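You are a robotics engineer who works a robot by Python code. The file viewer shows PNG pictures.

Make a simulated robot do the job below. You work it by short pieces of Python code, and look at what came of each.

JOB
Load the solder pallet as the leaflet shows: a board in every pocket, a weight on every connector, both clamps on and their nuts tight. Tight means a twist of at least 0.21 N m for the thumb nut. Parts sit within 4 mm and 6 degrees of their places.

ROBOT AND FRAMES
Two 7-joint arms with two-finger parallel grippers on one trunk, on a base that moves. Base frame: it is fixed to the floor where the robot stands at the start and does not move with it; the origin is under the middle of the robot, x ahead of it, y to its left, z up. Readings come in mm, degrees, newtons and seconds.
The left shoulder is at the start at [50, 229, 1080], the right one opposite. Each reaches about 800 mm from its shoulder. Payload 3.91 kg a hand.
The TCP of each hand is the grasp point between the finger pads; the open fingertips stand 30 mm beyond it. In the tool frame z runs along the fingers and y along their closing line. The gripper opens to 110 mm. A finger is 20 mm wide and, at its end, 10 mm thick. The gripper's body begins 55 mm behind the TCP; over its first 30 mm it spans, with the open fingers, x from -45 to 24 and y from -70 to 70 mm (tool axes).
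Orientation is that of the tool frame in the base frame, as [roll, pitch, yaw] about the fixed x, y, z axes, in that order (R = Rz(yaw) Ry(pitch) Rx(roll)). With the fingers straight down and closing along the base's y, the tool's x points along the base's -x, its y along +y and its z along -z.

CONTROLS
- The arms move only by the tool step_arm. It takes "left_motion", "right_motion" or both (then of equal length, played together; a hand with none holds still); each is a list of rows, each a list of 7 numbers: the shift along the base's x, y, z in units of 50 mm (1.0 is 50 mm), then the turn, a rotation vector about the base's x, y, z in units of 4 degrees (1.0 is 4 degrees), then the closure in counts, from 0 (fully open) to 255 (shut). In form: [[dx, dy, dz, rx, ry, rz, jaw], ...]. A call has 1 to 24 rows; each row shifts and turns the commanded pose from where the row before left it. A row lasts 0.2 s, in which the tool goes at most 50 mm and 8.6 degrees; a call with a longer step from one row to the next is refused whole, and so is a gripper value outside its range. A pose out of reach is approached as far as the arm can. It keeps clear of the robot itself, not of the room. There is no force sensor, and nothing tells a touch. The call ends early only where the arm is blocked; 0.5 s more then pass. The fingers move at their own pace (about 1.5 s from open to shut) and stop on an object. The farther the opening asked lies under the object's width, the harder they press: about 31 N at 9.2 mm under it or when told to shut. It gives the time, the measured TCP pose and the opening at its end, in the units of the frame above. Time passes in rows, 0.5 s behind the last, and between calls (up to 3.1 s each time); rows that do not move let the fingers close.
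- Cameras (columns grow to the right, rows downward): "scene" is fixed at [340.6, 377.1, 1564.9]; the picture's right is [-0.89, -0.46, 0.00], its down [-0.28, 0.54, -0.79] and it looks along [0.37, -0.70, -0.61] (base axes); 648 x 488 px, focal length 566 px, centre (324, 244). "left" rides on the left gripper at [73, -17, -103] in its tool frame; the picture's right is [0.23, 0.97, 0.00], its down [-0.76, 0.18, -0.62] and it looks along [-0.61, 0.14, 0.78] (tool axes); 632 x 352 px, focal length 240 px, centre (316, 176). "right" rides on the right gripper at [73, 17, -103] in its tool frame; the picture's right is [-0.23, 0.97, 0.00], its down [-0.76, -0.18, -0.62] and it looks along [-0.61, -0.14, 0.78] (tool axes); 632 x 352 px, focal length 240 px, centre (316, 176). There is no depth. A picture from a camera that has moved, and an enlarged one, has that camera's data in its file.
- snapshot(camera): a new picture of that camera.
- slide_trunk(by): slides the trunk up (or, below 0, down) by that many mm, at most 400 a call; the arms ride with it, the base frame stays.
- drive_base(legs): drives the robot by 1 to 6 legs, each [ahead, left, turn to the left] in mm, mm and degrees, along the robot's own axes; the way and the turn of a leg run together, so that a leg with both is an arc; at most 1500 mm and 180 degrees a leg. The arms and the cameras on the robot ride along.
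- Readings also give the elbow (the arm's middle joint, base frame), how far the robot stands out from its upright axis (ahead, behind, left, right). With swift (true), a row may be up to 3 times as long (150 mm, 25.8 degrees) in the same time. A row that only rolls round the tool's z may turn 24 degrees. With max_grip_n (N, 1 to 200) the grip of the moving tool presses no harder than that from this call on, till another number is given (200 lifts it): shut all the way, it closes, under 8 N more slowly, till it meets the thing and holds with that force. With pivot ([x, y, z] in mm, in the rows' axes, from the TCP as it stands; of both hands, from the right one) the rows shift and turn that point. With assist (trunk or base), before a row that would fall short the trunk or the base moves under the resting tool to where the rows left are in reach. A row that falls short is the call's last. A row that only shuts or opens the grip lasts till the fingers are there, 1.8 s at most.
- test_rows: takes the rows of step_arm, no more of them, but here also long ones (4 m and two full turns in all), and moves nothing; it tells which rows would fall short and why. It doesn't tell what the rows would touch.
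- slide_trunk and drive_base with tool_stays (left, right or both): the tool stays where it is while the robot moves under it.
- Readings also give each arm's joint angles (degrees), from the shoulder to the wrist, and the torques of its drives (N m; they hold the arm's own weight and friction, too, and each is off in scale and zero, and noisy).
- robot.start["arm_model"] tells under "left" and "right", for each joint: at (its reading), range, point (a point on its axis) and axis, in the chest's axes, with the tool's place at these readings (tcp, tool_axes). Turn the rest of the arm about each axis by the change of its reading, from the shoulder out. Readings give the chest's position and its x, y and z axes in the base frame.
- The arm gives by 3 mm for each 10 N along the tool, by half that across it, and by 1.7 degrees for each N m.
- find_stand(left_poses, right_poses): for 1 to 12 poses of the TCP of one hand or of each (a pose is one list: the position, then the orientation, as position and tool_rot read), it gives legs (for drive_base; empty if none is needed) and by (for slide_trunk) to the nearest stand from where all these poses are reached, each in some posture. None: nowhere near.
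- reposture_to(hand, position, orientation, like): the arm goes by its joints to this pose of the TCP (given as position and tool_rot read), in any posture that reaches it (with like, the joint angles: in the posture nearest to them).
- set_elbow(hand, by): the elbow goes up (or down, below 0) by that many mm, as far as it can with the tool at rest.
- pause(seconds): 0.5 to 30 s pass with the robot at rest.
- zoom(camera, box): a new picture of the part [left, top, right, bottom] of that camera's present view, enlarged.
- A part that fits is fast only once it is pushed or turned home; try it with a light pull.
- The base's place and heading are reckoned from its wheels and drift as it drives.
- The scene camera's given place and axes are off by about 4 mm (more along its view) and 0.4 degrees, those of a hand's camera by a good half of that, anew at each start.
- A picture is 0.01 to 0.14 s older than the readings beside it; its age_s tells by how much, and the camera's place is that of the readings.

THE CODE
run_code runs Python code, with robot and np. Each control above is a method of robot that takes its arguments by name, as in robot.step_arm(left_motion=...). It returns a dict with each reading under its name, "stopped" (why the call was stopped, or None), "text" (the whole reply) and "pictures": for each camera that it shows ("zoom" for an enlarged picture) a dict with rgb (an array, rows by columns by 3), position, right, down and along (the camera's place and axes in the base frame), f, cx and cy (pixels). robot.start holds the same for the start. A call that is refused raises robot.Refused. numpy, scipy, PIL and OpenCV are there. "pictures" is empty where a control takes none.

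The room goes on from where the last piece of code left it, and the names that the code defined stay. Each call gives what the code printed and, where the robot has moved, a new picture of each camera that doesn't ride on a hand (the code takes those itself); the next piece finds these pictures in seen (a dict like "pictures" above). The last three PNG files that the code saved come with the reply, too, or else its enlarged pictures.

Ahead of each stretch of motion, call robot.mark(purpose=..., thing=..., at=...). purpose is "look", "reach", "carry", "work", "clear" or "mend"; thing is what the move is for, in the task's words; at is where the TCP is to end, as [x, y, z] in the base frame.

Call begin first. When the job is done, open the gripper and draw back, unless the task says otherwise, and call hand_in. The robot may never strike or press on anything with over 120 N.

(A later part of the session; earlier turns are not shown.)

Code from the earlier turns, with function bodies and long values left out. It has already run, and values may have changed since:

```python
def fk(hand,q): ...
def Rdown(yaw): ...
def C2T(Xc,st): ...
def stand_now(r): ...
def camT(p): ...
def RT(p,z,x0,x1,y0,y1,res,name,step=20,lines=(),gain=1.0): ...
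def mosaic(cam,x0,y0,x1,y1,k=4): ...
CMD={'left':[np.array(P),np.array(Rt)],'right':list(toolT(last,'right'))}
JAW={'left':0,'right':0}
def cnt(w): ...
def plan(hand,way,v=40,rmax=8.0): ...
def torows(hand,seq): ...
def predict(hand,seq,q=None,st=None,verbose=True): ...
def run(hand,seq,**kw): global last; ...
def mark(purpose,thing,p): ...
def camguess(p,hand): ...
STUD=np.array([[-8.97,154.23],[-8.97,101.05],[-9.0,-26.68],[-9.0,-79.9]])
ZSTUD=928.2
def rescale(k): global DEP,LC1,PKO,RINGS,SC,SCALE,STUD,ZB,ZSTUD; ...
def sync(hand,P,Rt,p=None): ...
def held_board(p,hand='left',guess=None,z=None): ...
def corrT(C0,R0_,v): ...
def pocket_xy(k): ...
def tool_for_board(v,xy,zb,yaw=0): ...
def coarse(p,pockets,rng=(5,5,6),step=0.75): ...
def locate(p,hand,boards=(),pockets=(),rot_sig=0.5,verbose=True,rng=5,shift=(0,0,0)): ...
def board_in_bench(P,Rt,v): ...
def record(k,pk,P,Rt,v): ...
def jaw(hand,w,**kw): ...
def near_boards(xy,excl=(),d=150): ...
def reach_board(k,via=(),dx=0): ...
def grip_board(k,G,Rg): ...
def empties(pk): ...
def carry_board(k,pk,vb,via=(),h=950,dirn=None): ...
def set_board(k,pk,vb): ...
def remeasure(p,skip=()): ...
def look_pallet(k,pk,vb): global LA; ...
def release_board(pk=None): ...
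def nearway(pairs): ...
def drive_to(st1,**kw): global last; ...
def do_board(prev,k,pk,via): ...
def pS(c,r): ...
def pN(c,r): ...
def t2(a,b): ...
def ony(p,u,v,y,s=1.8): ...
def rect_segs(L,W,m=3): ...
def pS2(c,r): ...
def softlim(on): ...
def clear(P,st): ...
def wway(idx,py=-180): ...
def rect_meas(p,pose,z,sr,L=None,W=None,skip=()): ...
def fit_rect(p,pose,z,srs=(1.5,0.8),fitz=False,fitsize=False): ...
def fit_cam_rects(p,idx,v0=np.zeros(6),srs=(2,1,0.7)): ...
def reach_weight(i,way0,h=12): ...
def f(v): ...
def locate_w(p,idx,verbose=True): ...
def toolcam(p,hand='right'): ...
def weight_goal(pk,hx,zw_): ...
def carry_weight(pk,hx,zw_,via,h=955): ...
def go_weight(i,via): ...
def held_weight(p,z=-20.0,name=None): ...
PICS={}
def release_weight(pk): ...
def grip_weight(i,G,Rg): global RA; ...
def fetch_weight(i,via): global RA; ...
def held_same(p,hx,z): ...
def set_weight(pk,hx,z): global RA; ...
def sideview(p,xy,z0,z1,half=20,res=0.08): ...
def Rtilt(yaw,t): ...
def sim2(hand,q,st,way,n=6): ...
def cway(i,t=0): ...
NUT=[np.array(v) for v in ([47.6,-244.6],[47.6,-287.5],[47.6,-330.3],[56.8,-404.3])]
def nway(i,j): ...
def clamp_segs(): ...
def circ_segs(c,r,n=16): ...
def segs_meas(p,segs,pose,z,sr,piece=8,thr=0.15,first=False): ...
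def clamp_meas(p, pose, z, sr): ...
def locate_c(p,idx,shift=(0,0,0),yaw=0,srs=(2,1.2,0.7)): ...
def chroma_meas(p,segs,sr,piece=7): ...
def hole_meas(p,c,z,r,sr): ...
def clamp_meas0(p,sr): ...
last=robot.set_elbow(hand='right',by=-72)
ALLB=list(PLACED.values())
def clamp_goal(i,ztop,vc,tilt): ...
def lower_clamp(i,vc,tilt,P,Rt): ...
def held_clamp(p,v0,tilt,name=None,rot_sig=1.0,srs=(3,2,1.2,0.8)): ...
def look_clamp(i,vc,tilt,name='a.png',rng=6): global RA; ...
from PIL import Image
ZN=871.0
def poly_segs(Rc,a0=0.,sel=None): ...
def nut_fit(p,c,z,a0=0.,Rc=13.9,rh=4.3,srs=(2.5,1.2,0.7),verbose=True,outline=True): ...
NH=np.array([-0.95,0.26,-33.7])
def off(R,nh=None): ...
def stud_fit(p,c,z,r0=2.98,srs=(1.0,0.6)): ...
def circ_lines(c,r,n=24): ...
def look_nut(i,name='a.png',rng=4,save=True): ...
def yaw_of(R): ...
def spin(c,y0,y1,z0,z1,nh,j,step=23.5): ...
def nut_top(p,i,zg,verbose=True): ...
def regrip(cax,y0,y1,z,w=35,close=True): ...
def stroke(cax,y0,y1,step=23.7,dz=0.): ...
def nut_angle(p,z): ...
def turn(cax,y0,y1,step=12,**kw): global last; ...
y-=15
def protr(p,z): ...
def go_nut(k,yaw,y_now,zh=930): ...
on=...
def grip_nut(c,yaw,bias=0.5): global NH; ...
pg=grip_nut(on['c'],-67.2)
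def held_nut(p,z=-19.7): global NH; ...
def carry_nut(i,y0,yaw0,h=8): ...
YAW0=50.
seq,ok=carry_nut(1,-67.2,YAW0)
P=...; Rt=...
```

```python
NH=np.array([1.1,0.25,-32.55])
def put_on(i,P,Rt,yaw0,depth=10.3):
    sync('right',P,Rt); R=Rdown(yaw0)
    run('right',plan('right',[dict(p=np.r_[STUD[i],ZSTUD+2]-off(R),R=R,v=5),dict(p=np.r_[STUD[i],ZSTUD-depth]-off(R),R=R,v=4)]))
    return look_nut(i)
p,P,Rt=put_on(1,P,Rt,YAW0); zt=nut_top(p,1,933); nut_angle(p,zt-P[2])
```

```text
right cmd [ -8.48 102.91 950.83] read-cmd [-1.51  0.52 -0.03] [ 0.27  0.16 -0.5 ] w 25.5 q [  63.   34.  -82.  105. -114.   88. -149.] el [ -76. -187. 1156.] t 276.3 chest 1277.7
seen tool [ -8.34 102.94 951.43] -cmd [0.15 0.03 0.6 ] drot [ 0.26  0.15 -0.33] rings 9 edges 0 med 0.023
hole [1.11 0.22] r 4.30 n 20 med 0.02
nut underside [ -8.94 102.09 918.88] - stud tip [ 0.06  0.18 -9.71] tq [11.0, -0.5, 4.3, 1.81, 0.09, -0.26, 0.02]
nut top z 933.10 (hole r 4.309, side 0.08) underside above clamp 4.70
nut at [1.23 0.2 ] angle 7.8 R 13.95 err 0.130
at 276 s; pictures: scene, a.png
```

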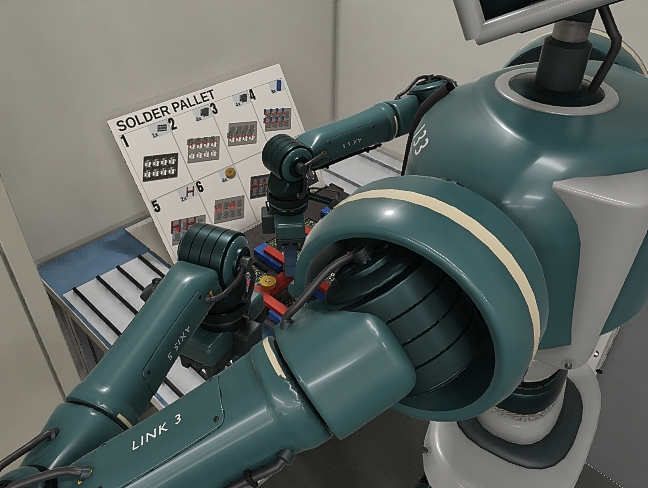

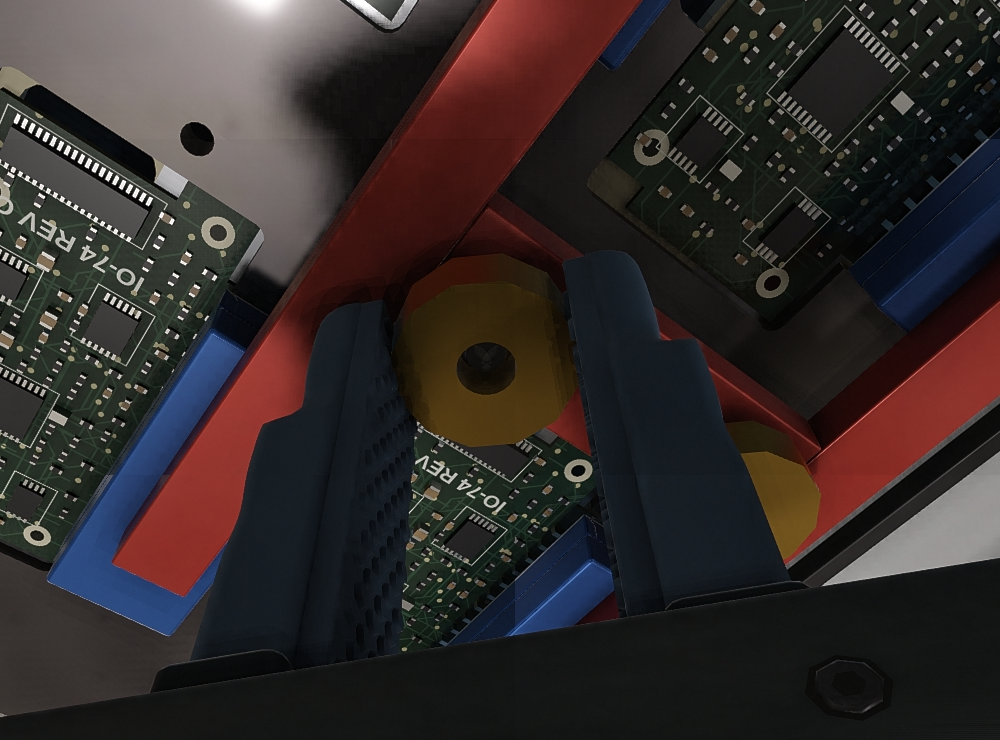

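```python
def first_stroke(i,P,y0,y1):
    R=CMD['right'][1]; cax=STUD[i]-(P-CMD['right'][0])[:2]*0.7
    z0=CMD['right'][0][2]; seq=spin(cax,y0,y1,z0,z0-0.7+1.25*(y1-y0)/360,NH[:2],255.,step=23.7)
    t=robot.test_rows(right_motion=torows('right',seq))['text']; print(len(seq),t); assert 'every row is in reach' in t
    mark('work','thumb nut',seq[-1][0]); run('right',seq); print('   torques',last['right_joint torques'])
    return cax
def check(i,zg,name='a.png'):
    p=mosaic('right',20,0,632,235); p,P,Rt=locate(p,'right',boards=ALLB,rng=4)
    zt=nut_top(p,i,zg); nut_angle(p,zt-P[2]); Image.fromarray(p['rgb'][200:940,800:1800]).save(name)
    return p,P,zt
cax=first_stroke(1,P,50,-265)
p,P,zt=check(1,932)
```

```text
14 every row is in reach
right cmd [ -9.45 102.96 949.04] read-cmd [-0.68  0.22  0.66] [-0.31  0.08 -0.7 ] w 25.4 q [  43.   28.  -58.  105. -129.  104.  157.] el [-116. -172. 1079.] t 279.6 chest 1277.2
   torques [9.38, -0.93, 3.58, 4.08, 0.71, 0.17, 0.09]
seen tool [ -9.4  103.24 950.43] -cmd [0.05 0.27 1.39] drot [-0.23 -0.2  -0.4 ] rings 10 edges 0 med 0.03
nut top z 932.09 (hole r 4.312, side -0.00) underside above clamp 3.69
nut at [1.26 0.23] angle 7.5 R 13.98 err 0.041
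at 280 s; pictures: scene, a.png
```

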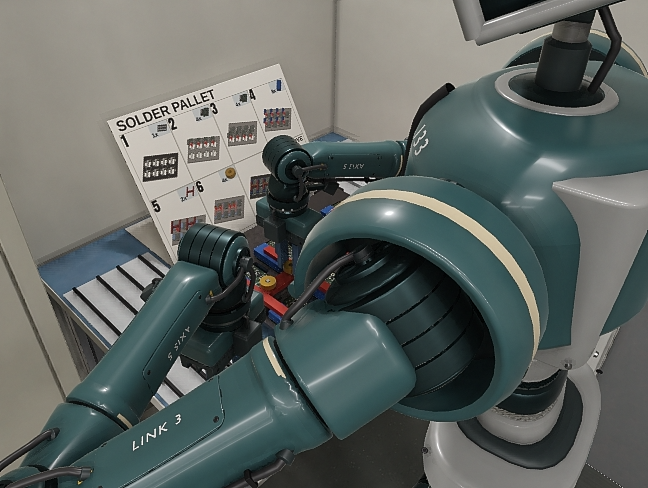

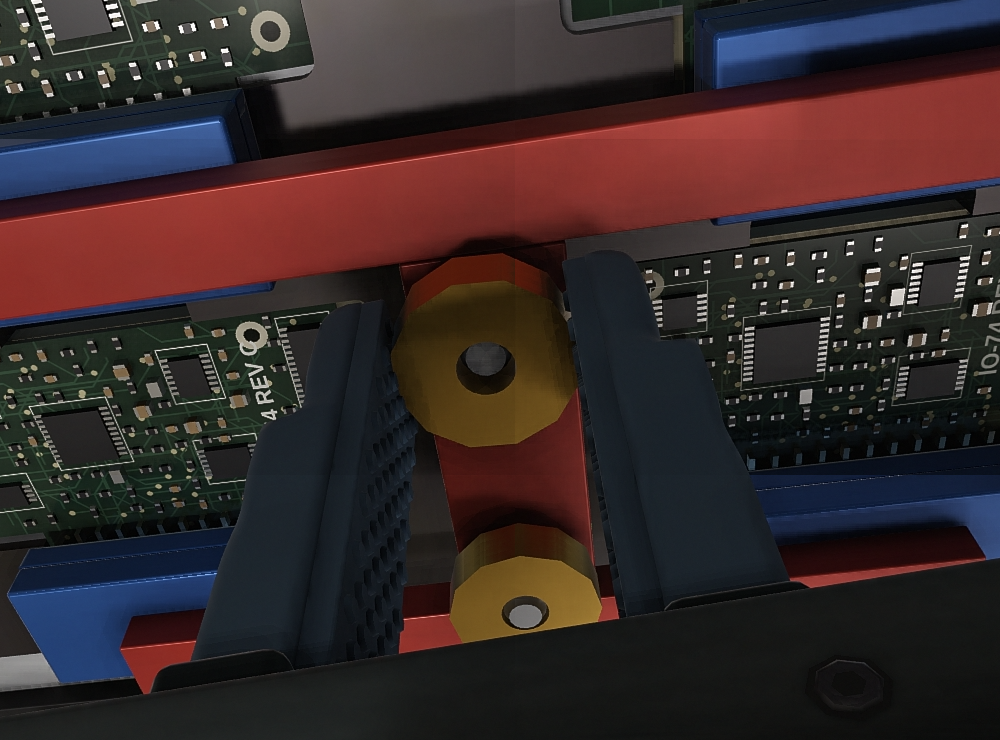

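```python
def run_down(i,cax,zt,ya,yb,n=3):
    for k in range(n):
        regrip(cax,yb,ya,zt+19.3); stroke(cax,ya,yb)
        p,P,zt=check(i,zt-1.1)
        if last['right_joint torques'][6]>0.25 or zt<929.6: break
    return p,P,zt
cax=STUD[1]-np.array([0.1,0.15])
p,P,zt=run_down(1,cax,zt,50,-265); d=protr(p,zt-P[2])
```

```text
right cmd [ -9.29 101.92 951.39] read-cmd [-0.68  0.38 -0.68] [ 0.1   0.43 -0.2 ] w 25.5 q [  75.   34.  -97.  106. -106.   79. -145.] el [ -53. -189. 1205.] t 284.0 chest 1277.5
right cmd [ -9.35 101.74 950.29] read-cmd [-1.16  0.61  0.61] [-0.31  0.08 -0.7 ] w 25.4 q [  44.   28.  -58.  106. -128.  104.  158.] el [-116. -171. 1080.] t 287.3 chest 1277.2
   torques [10.69, -0.18, 4.61, 4.33, 0.58, 0.21, 0.11]
seen tool [ -9.22 101.76 950.87] -cmd [0.13 0.02 0.58] drot [-0.27 -0.09 -0.37] rings 10 edges 0 med 0.031
nut top z 931.00 (hole r 4.302, side -0.01) underside above clamp 2.60
nut at [-0.23  0.21] angle 22.2 R 14.00 err 0.038
right cmd [ -9.29 101.92 950.3 ] read-cmd [-1.85  0.45 -1.5 ] [-0.32  0.4  -0.1 ] w 25.5 q [  75.   34.  -97.  105. -106.   79. -145.] el [ -59. -189. 1206.] t 291.6 chest 1277.2
right cmd [ -9.35 101.74 949.21] read-cmd [-0.36 -0.72 -0.8 ] [-0.5  -0.04 -0.4 ] w 25.5 q [  44.   28.  -60.  105. -128.  103.  158.] el [-115. -173. 1086.] t 294.8 chest 1277.9
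   torques [10.55, -1.25, 4.15, 3.92, 0.72, 0.41, 0.12]
seen tool [ -9.22 101.46 949.05] -cmd [ 0.13 -0.27 -0.15] drot [-0.32 -0.16 -0.05] rings 10 edges 0 med 0.03
nut top z 929.98 (hole r 4.280, side -0.02) underside above clamp 1.58
nut at [-0.54  0.23] angle 7.5 R 13.97 err 0.041
right cmd [ -9.29 101.92 949.28] read-cmd [-1.84  2.54 -1.28] [-0.1   0.35 -0.2 ] w 25.5 q [  75.   34.  -98.  105. -106.   78. -145.] el [ -53. -189. 1203.] t 299.4 chest 1277.8
right cmd [ -9.35 101.74 948.19] read-cmd [-0.51  1.95 -1.09] [-0.4  -0.03 -0.8 ] w 25.5 q [  43.   28.  -59.  105. -128.  103.  158.] el [-119. -173. 1079.] t 302.7 chest 1278.1
   torques [10.55, -0.06, 4.81, 4.23, 0.65, 0.35, 0.12]
seen tool [ -9.2  101.67 947.4 ] -cmd [ 0.15 -0.07 -0.79] drot [-0.29 -0.05 -0.56] rings 10 edges 0 med 0.025
nut top z 928.87 (hole r 4.280, side -0.02) underside above clamp 0.47
nut at [-0.32  0.23] angle 22.5 R 13.97 err 0.038
stud [-0.4   0.23] r 2.99 n 20 med 0.01
stud tip above nut top 0.15
at 303 s; pictures: scene, a.png
```

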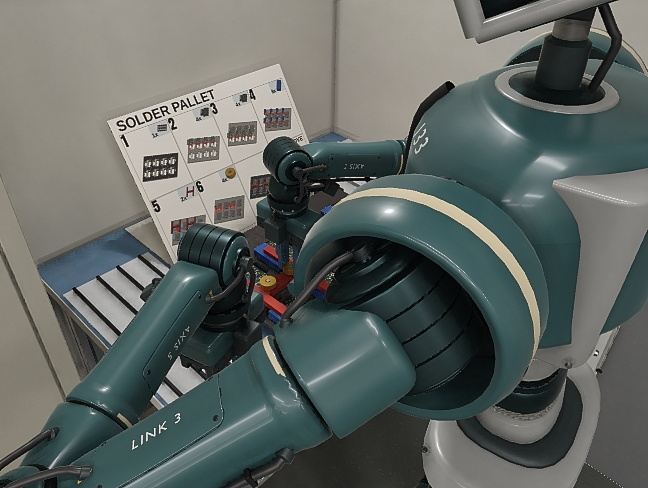

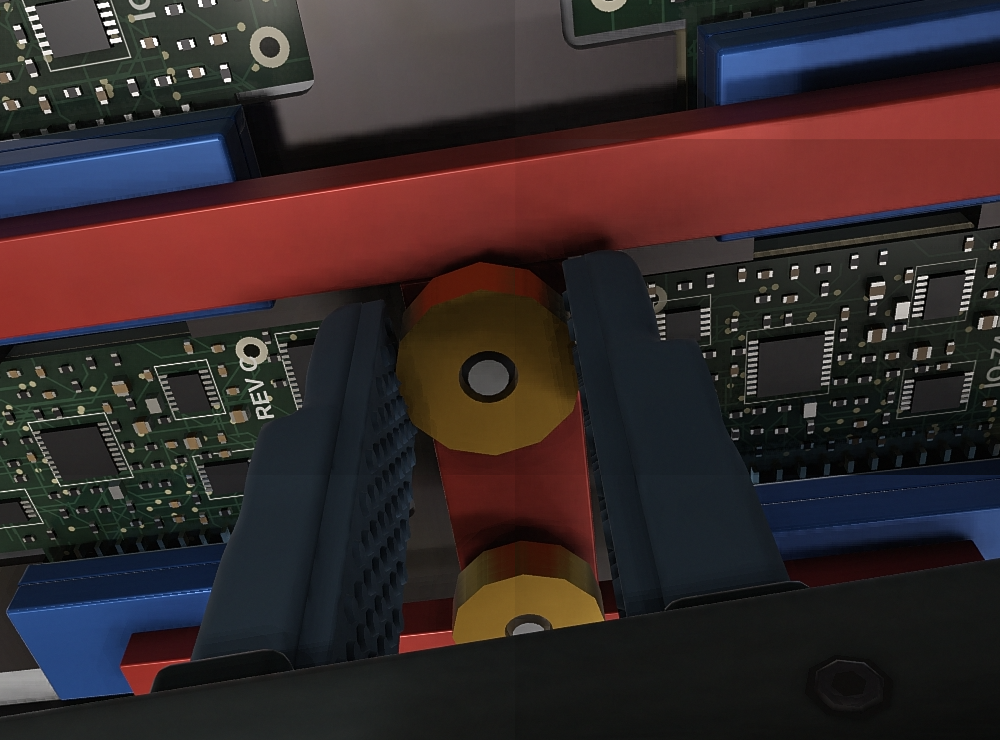

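```python
def tighten(i,cax,zt,d,yb,back=270,target=0.36):
    ya=yb+back; regrip(cax,yb,ya,zt+20.3); rem=255-(d-0.05)/1.25*360
    y=ya-(rem-45); t=turn(cax,ya,y,step=20,max_grip_n=30)-0.11
    while t<target-0.04 and y>yb-12:
        s=float(np.clip((target-t)/0.008,8,30)); s=min(s,y-(yb-12)); t=turn(cax,y,y-s,step=10)-0.11; y-=s
        if last['stopped']: break
    p,P,zt=check(i,zt-0.8); d=protr(p,zt-P[2]); print('torque',round(t,2),'turned',ya-y)
    return y,p,P,zt,d
y,p,P,zt,d=tighten(1,cax,zt,d,-265)
```

```text
right cmd [ -9.12 102.01 949.17] read-cmd [-0.97  1.4  -2.67] [ 0.47  0.34 -0.4 ] w 25.5 q [  72.   34.  -94.  105. -108.   80. -101.] el [ -60. -191. 1193.] t 306.7 chest 1278.0
yaw -177.63429700299773 tq [11.4, 1.01, 5.26, 3.85, 0.93, 0.83, 0.41] w 25.5 drot [-0.19 -0.31  0.13] J7 75.9 stop None
yaw -185.63429700299773 tq [10.58, 1.01, 5.2, 2.65, 0.57, 0.99, 0.52] w 25.6 drot [-0.16 -0.59  0.23] J7 83.3 stop None
seen tool [ -9.44 101.97 947.28] -cmd [-0.32  0.46 -1.23] drot [-0.13 -0.41  0.59] rings 7 edges 0 med 0.021
nut top z 927.73 (hole r 4.273, side -0.27) underside above clamp -0.67
nut at [0.35 0.27] angle 23.2 R 14.06 err 0.048
stud [-0.09  0.33] r 3.05 n 20 med 0.01
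stud tip above nut top 0.76
torque 0.41 turned 190.63429700299773
at 310 s; pictures: scene, a.png
```

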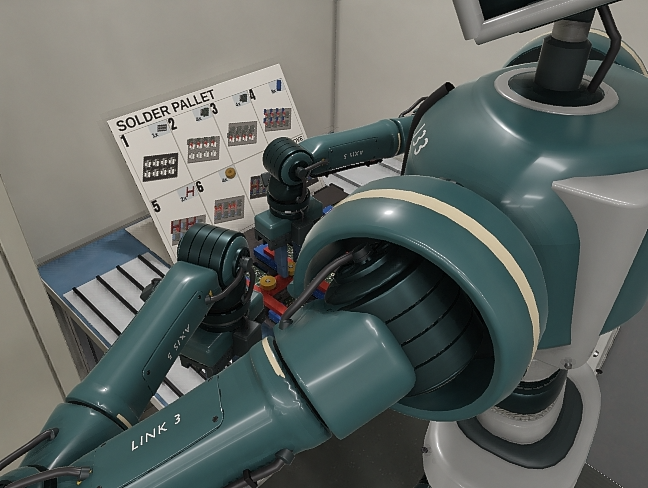

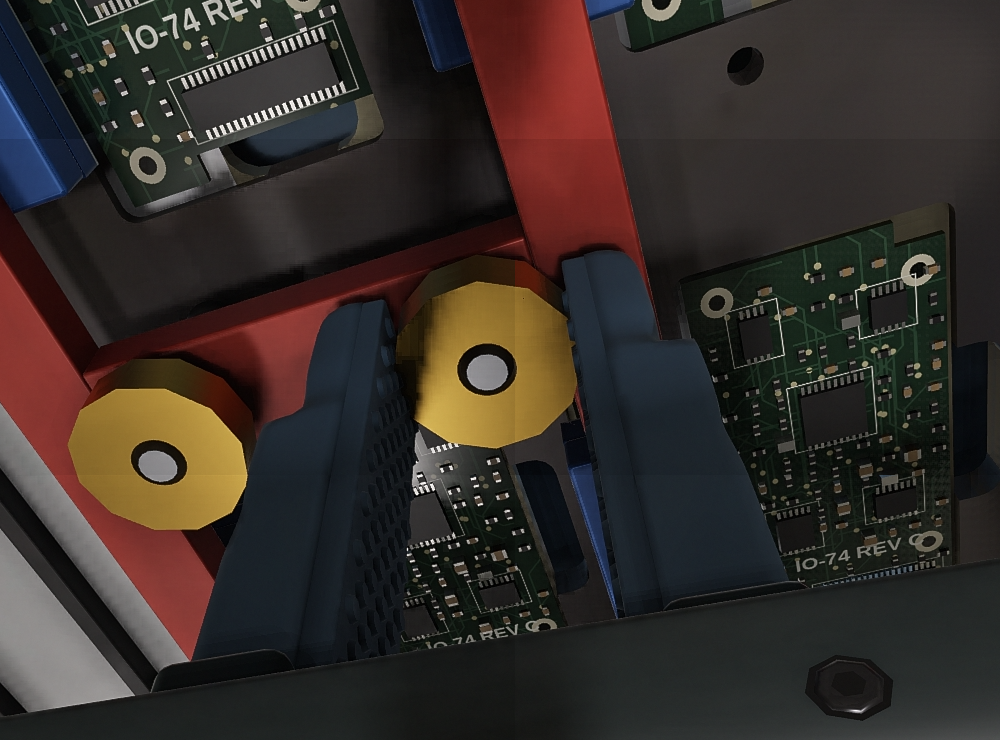

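```python
P0,R0_=CMD['right']; e=(P-P0); R=Rdown(-190)
c=STUD[0]-off(R,np.array([0,0.25,0]))[:2]-e[:2]*0.7
mark('clear','thumb nut',np.r_[P0[:2],967])
seq=[(P0,R0_,cnt(36))]; JAW['right']=cnt(36)
seq+=plan('right',[dict(p=np.r_[P0[:2],967],v=18),dict(p=np.r_[c,967],R=R,v=27),dict(p=np.r_[c,948.5],R=R,v=10)])
run('right',seq[:2]); mark('reach','thumb nut',np.r_[c,948.5]); run('right',seq[2:])
p,P,zt=check(0,928.2)
```

```text
right cmd [ -9.12 101.51 966.  ] read-cmd [-1.79  0.09 -1.19] [-0.24 -0.38 -0.17] w 36.4 q [  55.   32.  -72.  107. -119.   97.   85.] el [ -90. -188. 1129.] t 310.7 chest 1277.2
right cmd [ -8.82 154.97 948.5 ] read-cmd [-1.11  0.99 -1.5 ] [-0.43 -0.13 -0.2 ] w 36.4 q [  55.   22.  -73.   98. -122.   96.   90.] el [ -79. -132. 1115.] t 311.9 chest 1277.2
seen tool [-10.61 154.77 946.91] -cmd [-1.79 -0.2  -1.59] drot [-0.59 -0.05  0.04] rings 3 edges 0 med 0.005
nut top z 927.43 (hole r 4.257, side -0.50) underside above clamp -0.97
nut at [1.49 1.72] angle 7.8 R 14.05 err 0.039
at 312 s; pictures: scene, a.png
```

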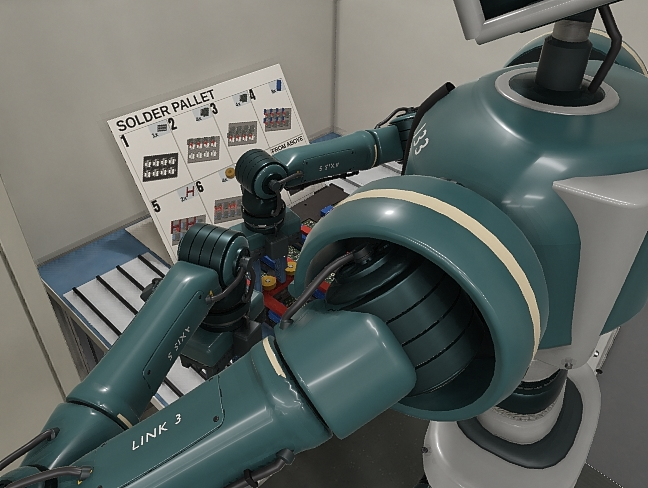

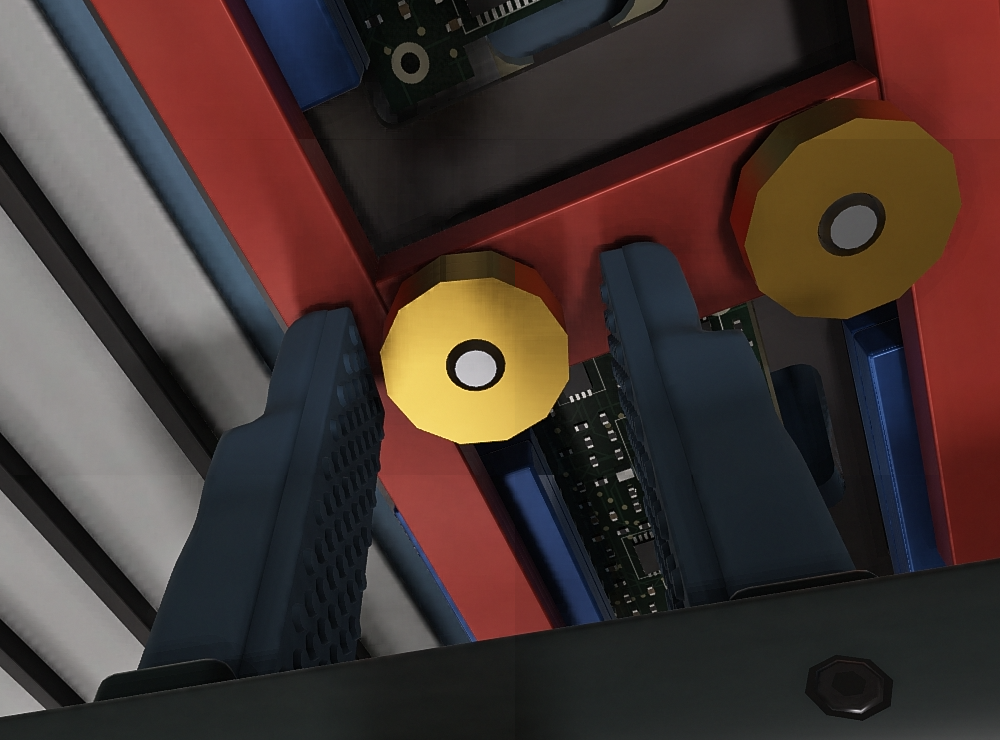

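```python
P1=CMD['right'][0]+off(R,np.array([1.2,1.45,0.5]))
mark('work','thumb nut',P1)
run('right',[(P1,R,cnt(36)),(P1,R,255.)],max_grip_n=30); print(last['right_joint torques'])
cax0=P1[:2]+off(R,np.array([0,0.25,0]))[:2]
turn(cax0,-190,-196,step=6)
p,P,zt=check(0,928.2); protr(p,zt-P[2])
```

```text
right cmd [ -7.39 156.19 949.  ] read-cmd [-1.38  1.47 -1.6 ] [-0.53 -0.11 -0.2 ] w 25.2 q [  56.   22.  -73.   98. -121.   96.   90.] el [ -79. -135. 1117.] t 312.8 chest 1277.2
[12.87, -1.29, 5.35, 3.72, 0.0, -0.07, 0.08]
yaw -196 tq [12.57, -1.14, 6.23, 2.98, -0.14, -0.03, 0.51] w 25.2 drot [-0.37 -0.21  1.  ] J7 94.7 stop None
seen tool [ -9.14 155.87 948.2 ] -cmd [-1.73 -0.33 -0.78] drot [-0.41  0.02  1.12] rings 4 edges 0 med 0.02
nut top z 927.55 (hole r 4.264, side -0.34) underside above clamp -0.85
nut at [0.25 0.2 ] angle 8.5 R 14.07 err 0.039
stud [-0.29  0.28] r 3.05 n 20 med 0.01
stud tip above nut top 0.95
at 313 s; pictures: scene, a.png
```

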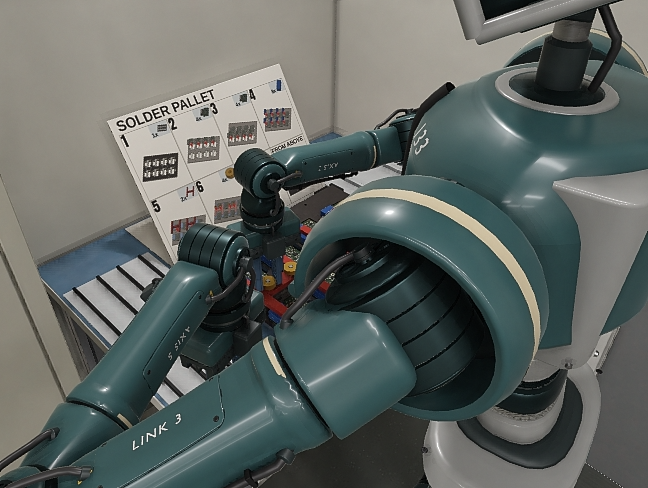

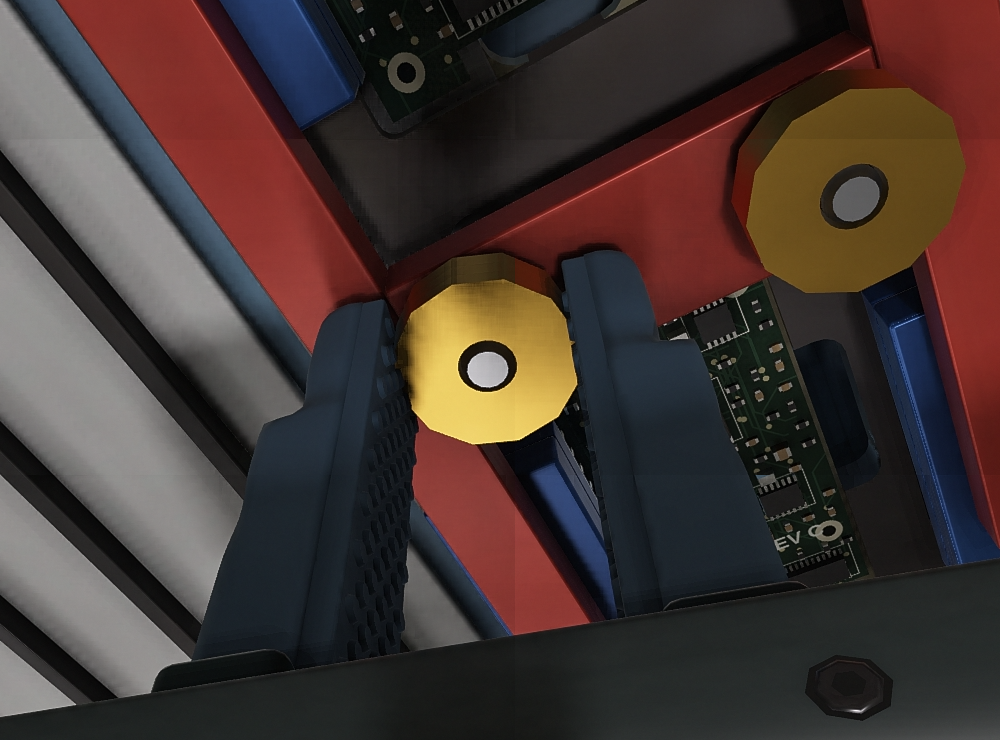

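```python
seq,ok=go_nut(2,-67.5,-196); print(ok)
softlim(True); q,w,e=predict('right',seq); st=stand_now(last)
r_=sim2('right',q,st,[(47.6,-330.3,890.5,-67.5),(47.6,-330.3,925,-65),(35,-220,985,-45),(-9,-26.8,970,30),(-9,-26.8,950,30)]); print(r_)
r2=sim2('right',r_[0],st,[(-9,-26.8,950,-60),(-9,-26.8,950,-150),(-9,-26.8,950,-240),(-9,-26.8,950,-285)]); print(r2)
r3=sim2('right',r2[0],st,[(-9,-26.8,980,-240),(20,-200,980,-150),(56.8,-380,950,-90,-5),(56.8,-402,890,-90,-5)]); print(r3, C2T(fk('right',r3[0])[2][3],st) if True else '')
softlim(False)
```

```text
pred clear(cab,wall,tab) [283.  29. 114.] err 0.0 q [  52.   81.  -74.   82.  -93.   67. -101.] elbow [-227. -365. 1238.]
18 every row is in reach
True
pred clear(cab,wall,tab) [283.  29. 114.] err 0.0 q [  52.   81.  -74.   82.  -93.   67. -101.] elbow [-227. -365. 1238.]
(array([  58.5 ,   57.36,  -79.  ,  115.26, -111.89,   82.92, -141.97]), array([466.,  28.,  88.]), np.float64(0.0), array([  49.,   57.,  -79.,   77., -112.,   62., -142.]), array([  60.,   81.,  -72.,  117.,  -93.,   85., -101.]))
(array([  29.83,   47.36,  -42.57,  115.26, -124.75,  101.04,  163.31]), array([466.,  99., 121.]), np.float64(0.0), array([  30.,   47.,  -78.,  115., -125.,   83., -127.]), array([  57.,   57.,  -43.,  115., -112.,  101.,  163.]))
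(array([  32.6 ,   72.81,  -51.65,   63.91, -101.16,   67.74,  -90.79]), array([466.,  24.,  86.]), np.float64(0.0), array([  31.,   48.,  -52.,   64., -124.,   68.,  -91.]), array([  37.,   81.,  -44.,  118., -100.,  101.,  157.])) [-219.05 -351.94 1194.07]
at 313 s; pictures: scene
```

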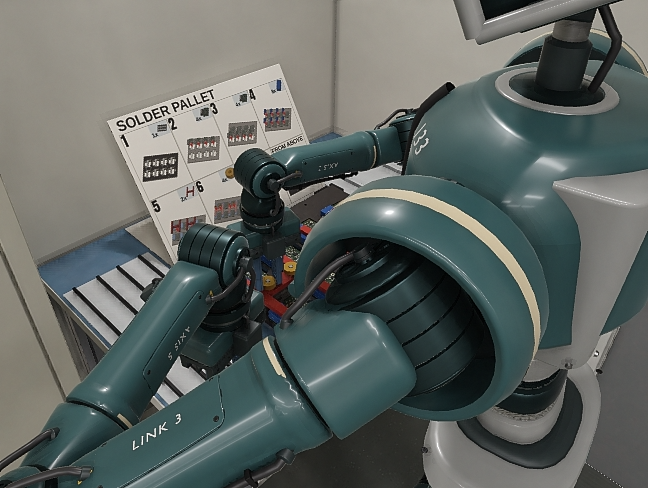

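```python
P0,R0_=CMD['right']
mark('clear','thumb nut',np.r_[P0[:2],980]); run('right',[(P0,R0_,cnt(37))])
seq,ok=go_nut(2,-67.5,-196)
if ok:
    mark('reach','thumb nut',np.r_[NUT[2],890.5]); run('right',seq)
    p=camguess(mosaic('right',20,0,632,235),'right'); PICS['n2h']=p
    Image.fromarray(p['rgb'][:940,400:2200]).save('a.png')
    on=nut_fit(p,NUT[2],ZN); on3=nut_fit(p,NUT[3],ZN)
    RT(p,ZN,20,110,-470,-310,0.15,'b.png',step=10)
```

```text
right cmd [ -7.41 156.19 948.98] read-cmd [-1.3   1.27 -1.58] [-0.32 -0.01 -0.2 ] w 36.8 q [  55.   22.  -72.   98. -122.   97.   96.] el [ -80. -133. 1113.] t 314.1 chest 1277.2
pred clear(cab,wall,tab) [283.  29. 114.] err 0.0 q [  52.   81.  -74.   82.  -93.   67. -101.] elbow [-227. -365. 1238.]
18 every row is in reach
right cmd [  47.6 -330.3  930. ] read-cmd [-3.14 -0.12 -2.1 ] [ 0.65 -0.27 -0.5 ] w 36.8 q [  49.   81.  -72.   82.  -93.   66. -100.] el [-225. -369. 1239.] t 318.2 chest 1277.2
hole [  48.38 -331.54] r 4.37 n 20 med 0.01 | outline [  48.36 -331.63] a 0.4 R 14.02 n 15 med 0.01
hole [  58.09 -407.35] r 4.34 n 20 med 0.02 | outline [  58.09 -407.54] a -1.0 R 13.97 n 18 med 0.01
at 318 s; pictures: scene, a.png, b.png
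```

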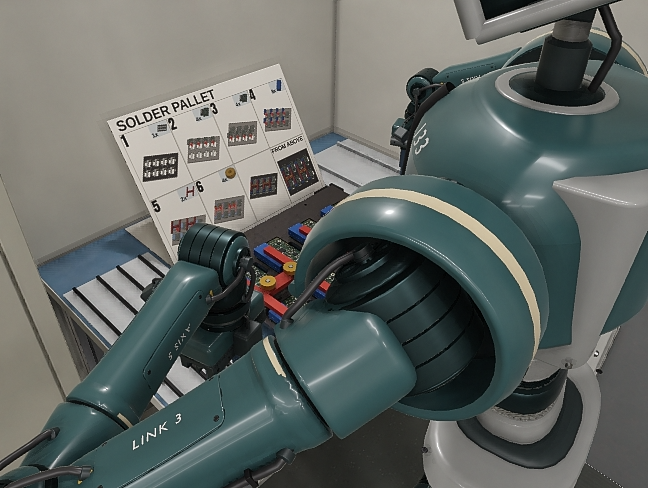

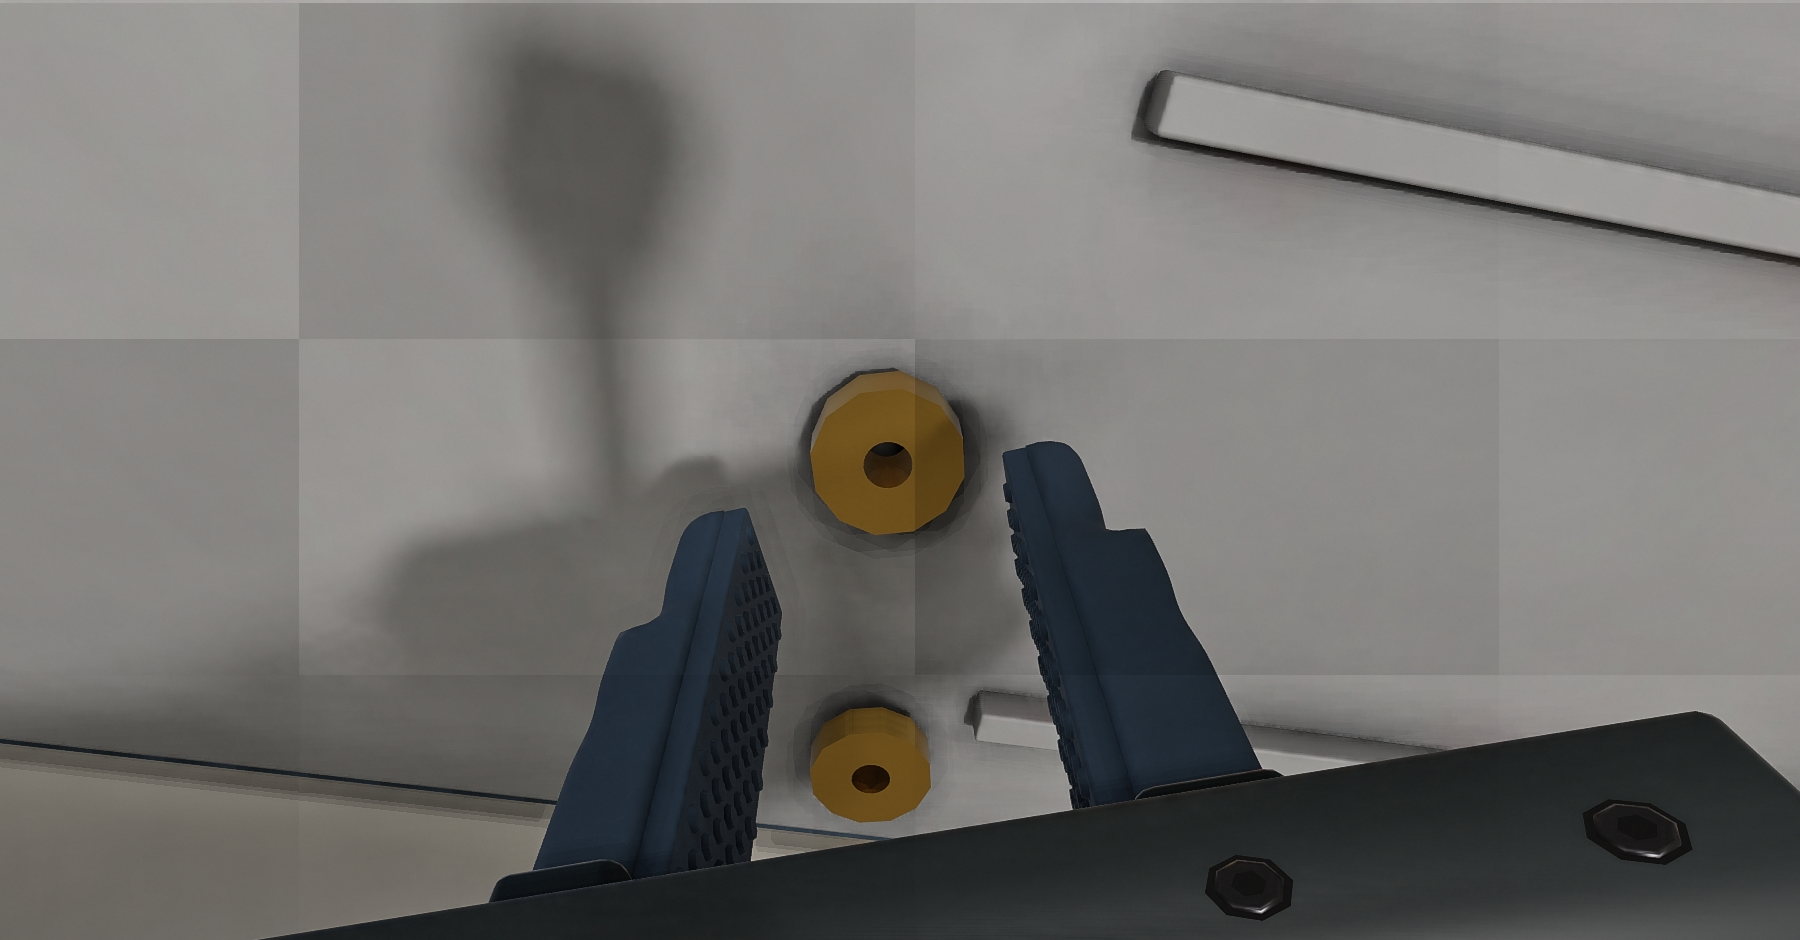

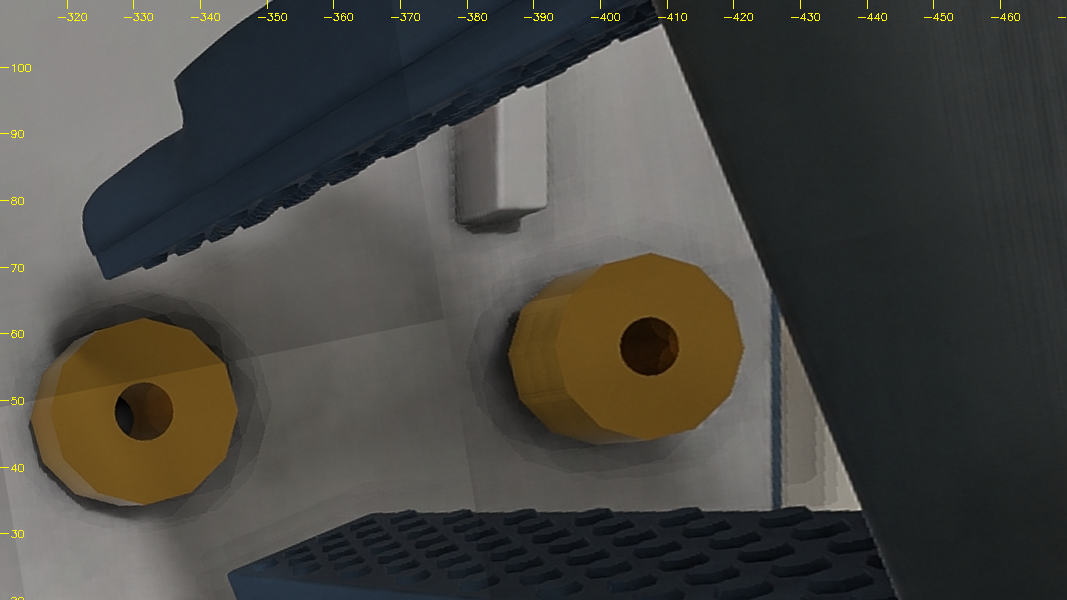

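```python
def grip_nut(c,yaw,bias=0.0,z=890.5):
    u=np.array([np.cos(np.radians(yaw+180)),np.sin(np.radians(yaw+180))])
    seq=plan('right',[dict(p=np.r_[np.array(c)-bias*u,z],R=Rdown(yaw),v=20)]); seq.append((seq[-1][0],seq[-1][1],255.))
    run('right',seq,max_grip_n=20)
    p=mosaic('right',20,0,632,235); Image.fromarray(p['rgb'][200:940,800:1800]).save('a.png')
    held_nut(p); nut_angle(p,NH[2]+14); return p
pg=grip_nut(on['c'],-67.2,bias=-0.5,z=891.2); PICS['n2g']=pg
```

```text
right cmd [  48.18 -331.08  891.2 ] read-cmd [-1.32  1.36 -1.  ] [ 0.58 -0.08 -0.2 ] w 25.5 q [  46.   77.  -73.   78.  -93.   62. -102.] el [-218. -360. 1220.] t 319.6 chest 1277.2
scales 1.0054 1.0051 NH [ -0.13   0.23 -34.34]
nut at [-0.13  0.23] angle 7.5 R 14.04 err 0.025
at 320 s; pictures: scene, a.png
```

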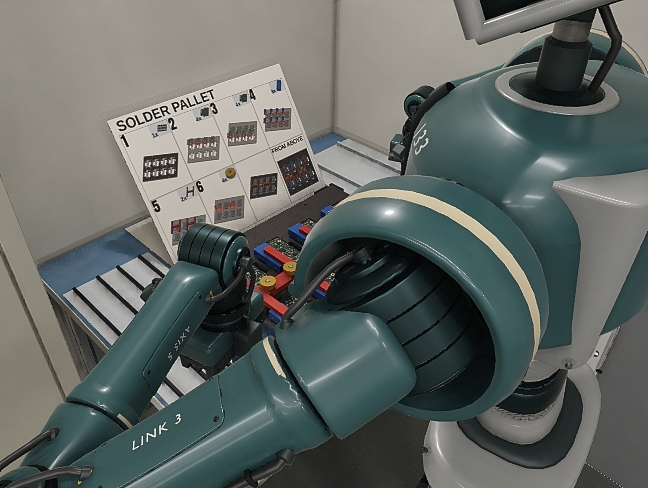

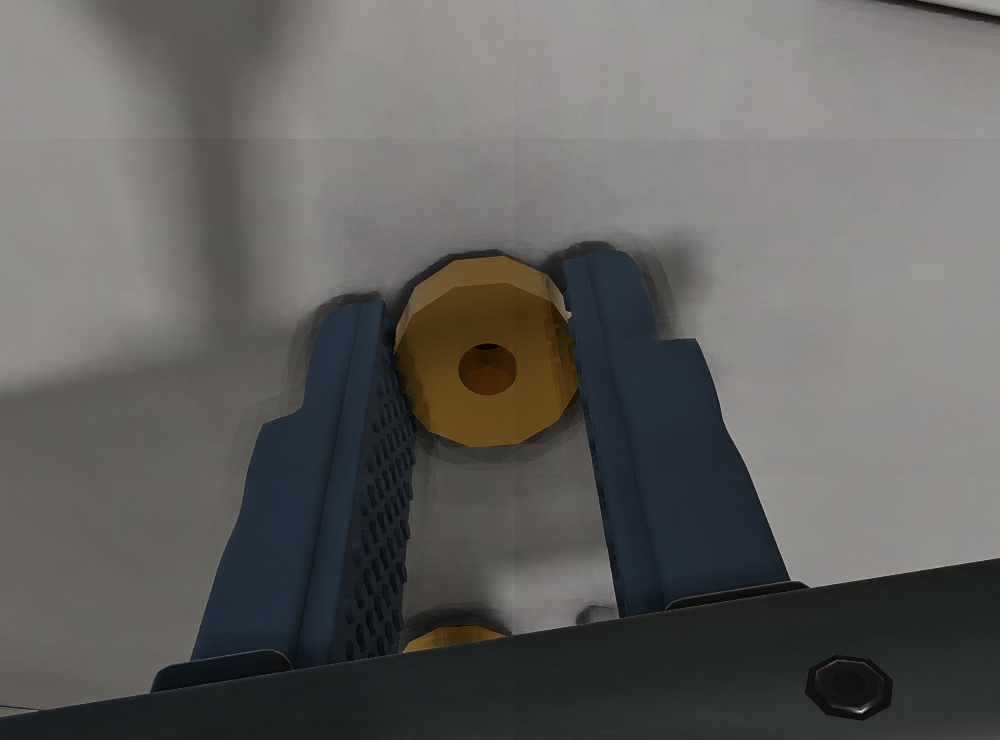

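```python
YAW0=40.
seq,ok=carry_nut(2,-67.2,YAW0)
if ok:
    mark('carry','thumb nut',np.r_[STUD[2],ZSTUD-9.5-NH[2]]); run('right',seq)
    p,P,Rt=look_nut(2,rng=6); stud_fit(p,STUD[3],ZSTUD)
```

```text
pred clear(cab,wall,tab) [466.  28. 117.] err 0.0 q [  59.   58.  -76.  117. -110.   86. -152.] elbow [-138. -297. 1187.]
14 every row is in reach
right cmd [ -9.24 -26.71 970.92] read-cmd [-1.33  1.   -0.62] [ 0.03  0.28 -0.2 ] w 25.4 q [  61.   57.  -78.  117. -109.   85. -151.] el [-134. -296. 1189.] t 322.9 chest 1276.2
seen tool [ -8.87 -25.13 970.2 ] -cmd [ 0.38  1.59 -0.72] drot [0.   0.18 0.  ] rings 12 edges 0 med 0.039
hole [-0.08  0.23] r 4.34 n 20 med 0.02
nut underside [ -8.73 -25.22 935.86] - stud tip [0.27 1.59 7.28] tq [10.24, 2.26, 6.16, 2.37, 0.2, -0.02, 0.12]
stud [ -9.05 -80.56] r 2.96 n 20 med 0.01
at 323 s; pictures: scene, a.png
```

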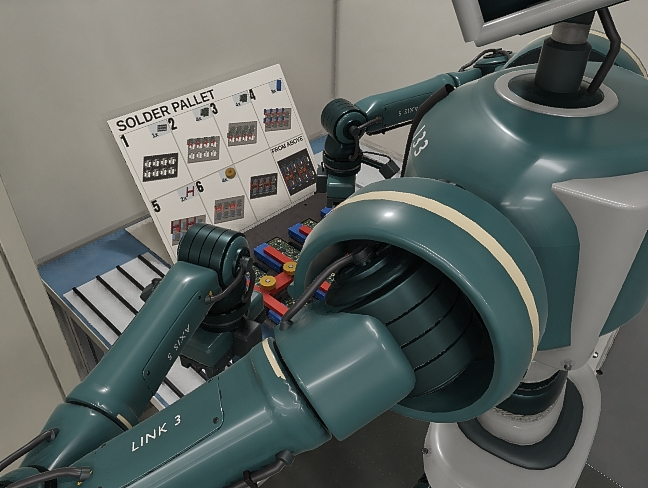

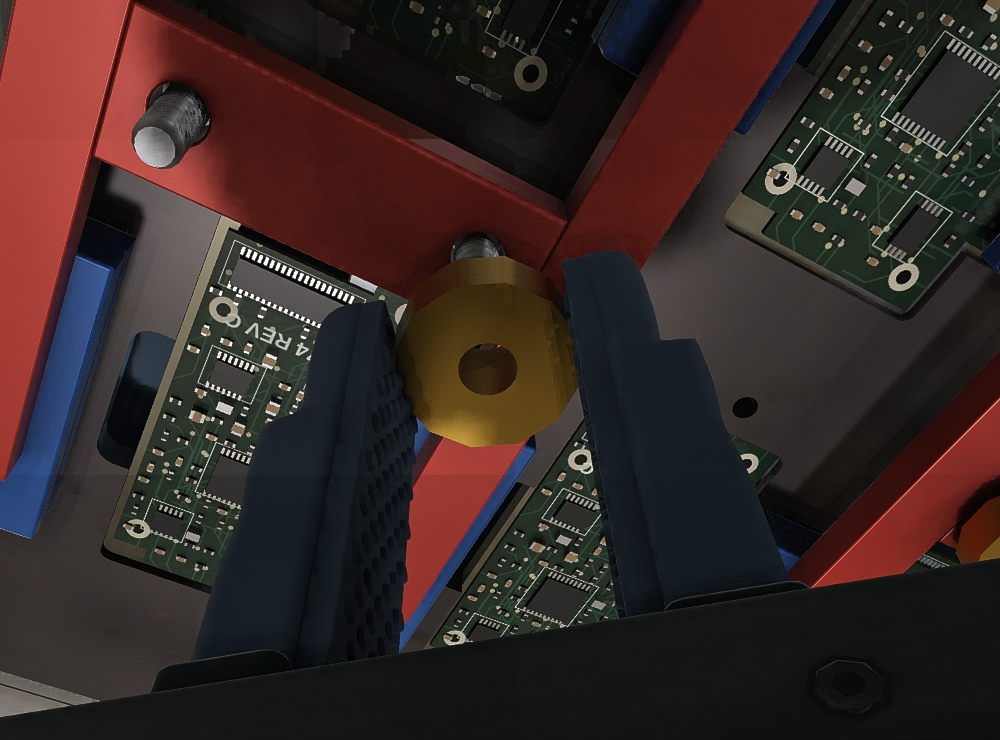

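```python
sync('right',P,Rt); R=Rdown(YAW0)
run('right',plan('right',[dict(p=np.r_[STUD[2],ZSTUD+2]-off(R),R=R,v=6)]))
p,P,Rt=look_nut(2); e=(P+off(Rt))[:2]-STUD[2]
if np.linalg.norm(e)<0.9:
    sync('right',P,Rt)
    run('right',plan('right',[dict(p=np.r_[STUD[2]+e*0.4,ZSTUD-10.3]-off(R),R=R,v=4)]))
    p,P,Rt=look_nut(2); zt=nut_top(p,2,933); nut_angle(p,zt-P[2])
```

```text
right cmd [ -9.24 -26.71 964.92] read-cmd [-0.05  0.54 -1.02] [-0.04  0.36 -0.3 ] w 25.4 q [  60.   58.  -78.  116. -110.   85. -151.] el [-135. -300. 1188.] t 323.5 chest 1276.2
seen tool [ -9.13 -26.94 964.93] -cmd [ 0.11 -0.23  0.  ] drot [ 0.1   0.21 -0.17] rings 10 edges 0 med 0.053
hole [-0.07  0.25] r 4.34 n 20 med 0.03
nut underside [ -9.02 -26.98 930.58] - stud tip [-0.02 -0.17  2.  ] tq [9.71, 2.32, 5.71, 2.51, -0.05, -0.03, 0.07]
right cmd [ -9.25 -26.78 952.62] read-cmd [-0.79 -0.03  0.08] [-0.04  0.36 -0.3 ] w 25.5 q [  59.   57.  -79.  115. -111.   83. -151.] el [-135. -297. 1185.] t 324.5 chest 1276.2
seen tool [ -8.92 -26.72 953.24] -cmd [0.33 0.07 0.62] drot [ 0.03  0.34 -0.17] rings 9 edges 0 med 0.042
hole [-0.1   0.19] r 4.33 n 20 med 0.01
nut underside [ -8.89 -26.79 918.9 ] - stud tip [ 0.11  0.02 -9.69] tq [9.43, 1.72, 4.9, 1.41, -0.08, -0.04, 0.05]
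nut top z 933.14 (hole r 4.316, side -0.06) underside above clamp 4.74
nut at [0.04 0.17] angle 7.5 R 13.95 err 0.059
at 325 s; pictures: scene, a.png
```

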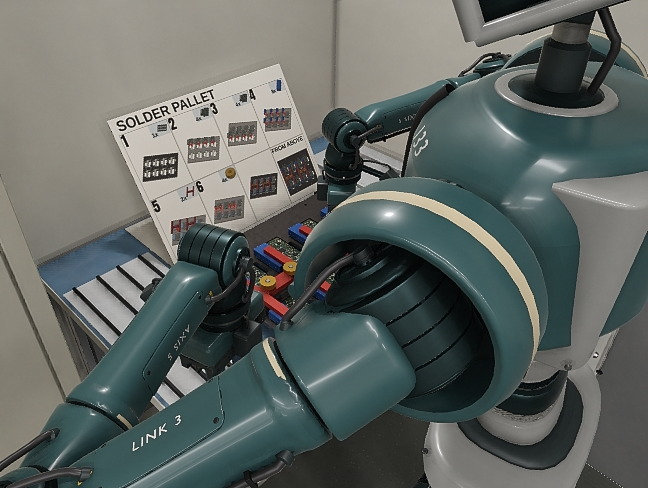

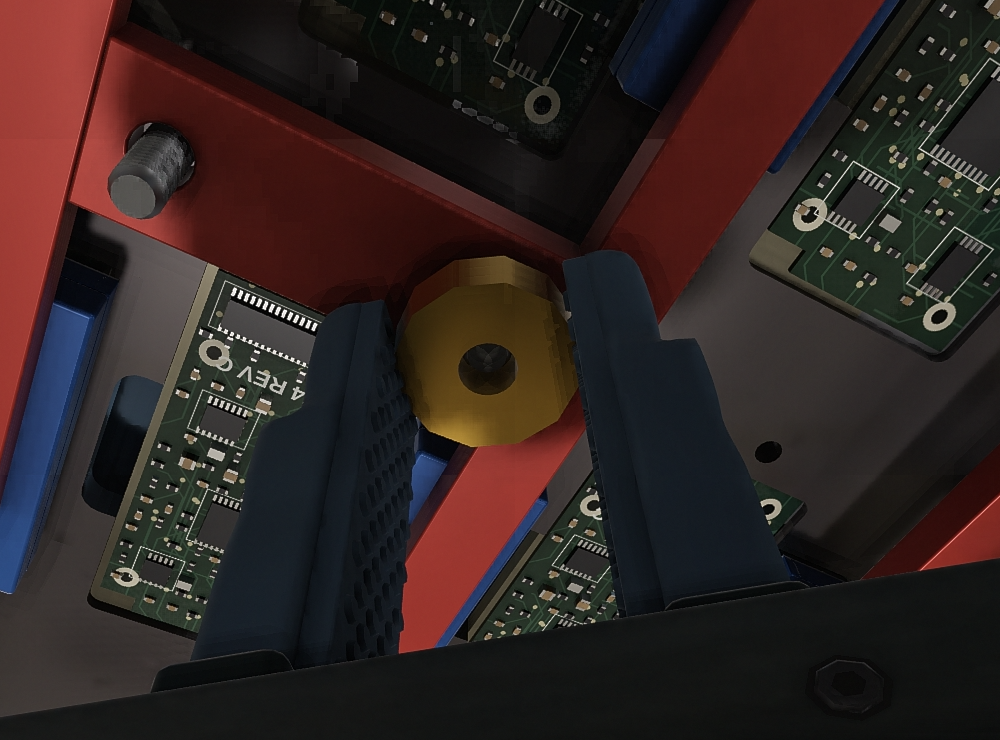

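```python
z_before=zt
cax=first_stroke(2,P,40,-275)
p,P,zt=check(2,932)
print('sank',z_before-zt)
if 0.7<z_before-zt<1.4:
    p,P,zt=run_down(2,cax,zt,40,-275); d=protr(p,zt-P[2])
```

```text
14 every row is in reach
right cmd [ -9.47 -26.96 950.83] read-cmd [-2.39 -0.07  0.27] [-0.04 -0.4  -0.5 ] w 25.4 q [  31.   48.  -44.  116. -125.  100.  155.] el [-177. -276. 1096.] t 327.8 chest 1277.2
   torques [7.41, 3.28, 3.4, 3.54, 0.42, 0.37, 0.13]
seen tool [ -9.42 -26.9  951.94] -cmd [0.05 0.06 1.11] drot [ 0.04 -0.5  -0.28] rings 12 edges 0 med 0.03
nut top z 931.66 (hole r 4.339, side -0.03) underside above clamp 3.26
nut at [-0.1   0.26] angle 7.0 R 13.99 err 0.095
sank 1.4826546381684693
at 328 s; pictures: scene, a.png
```

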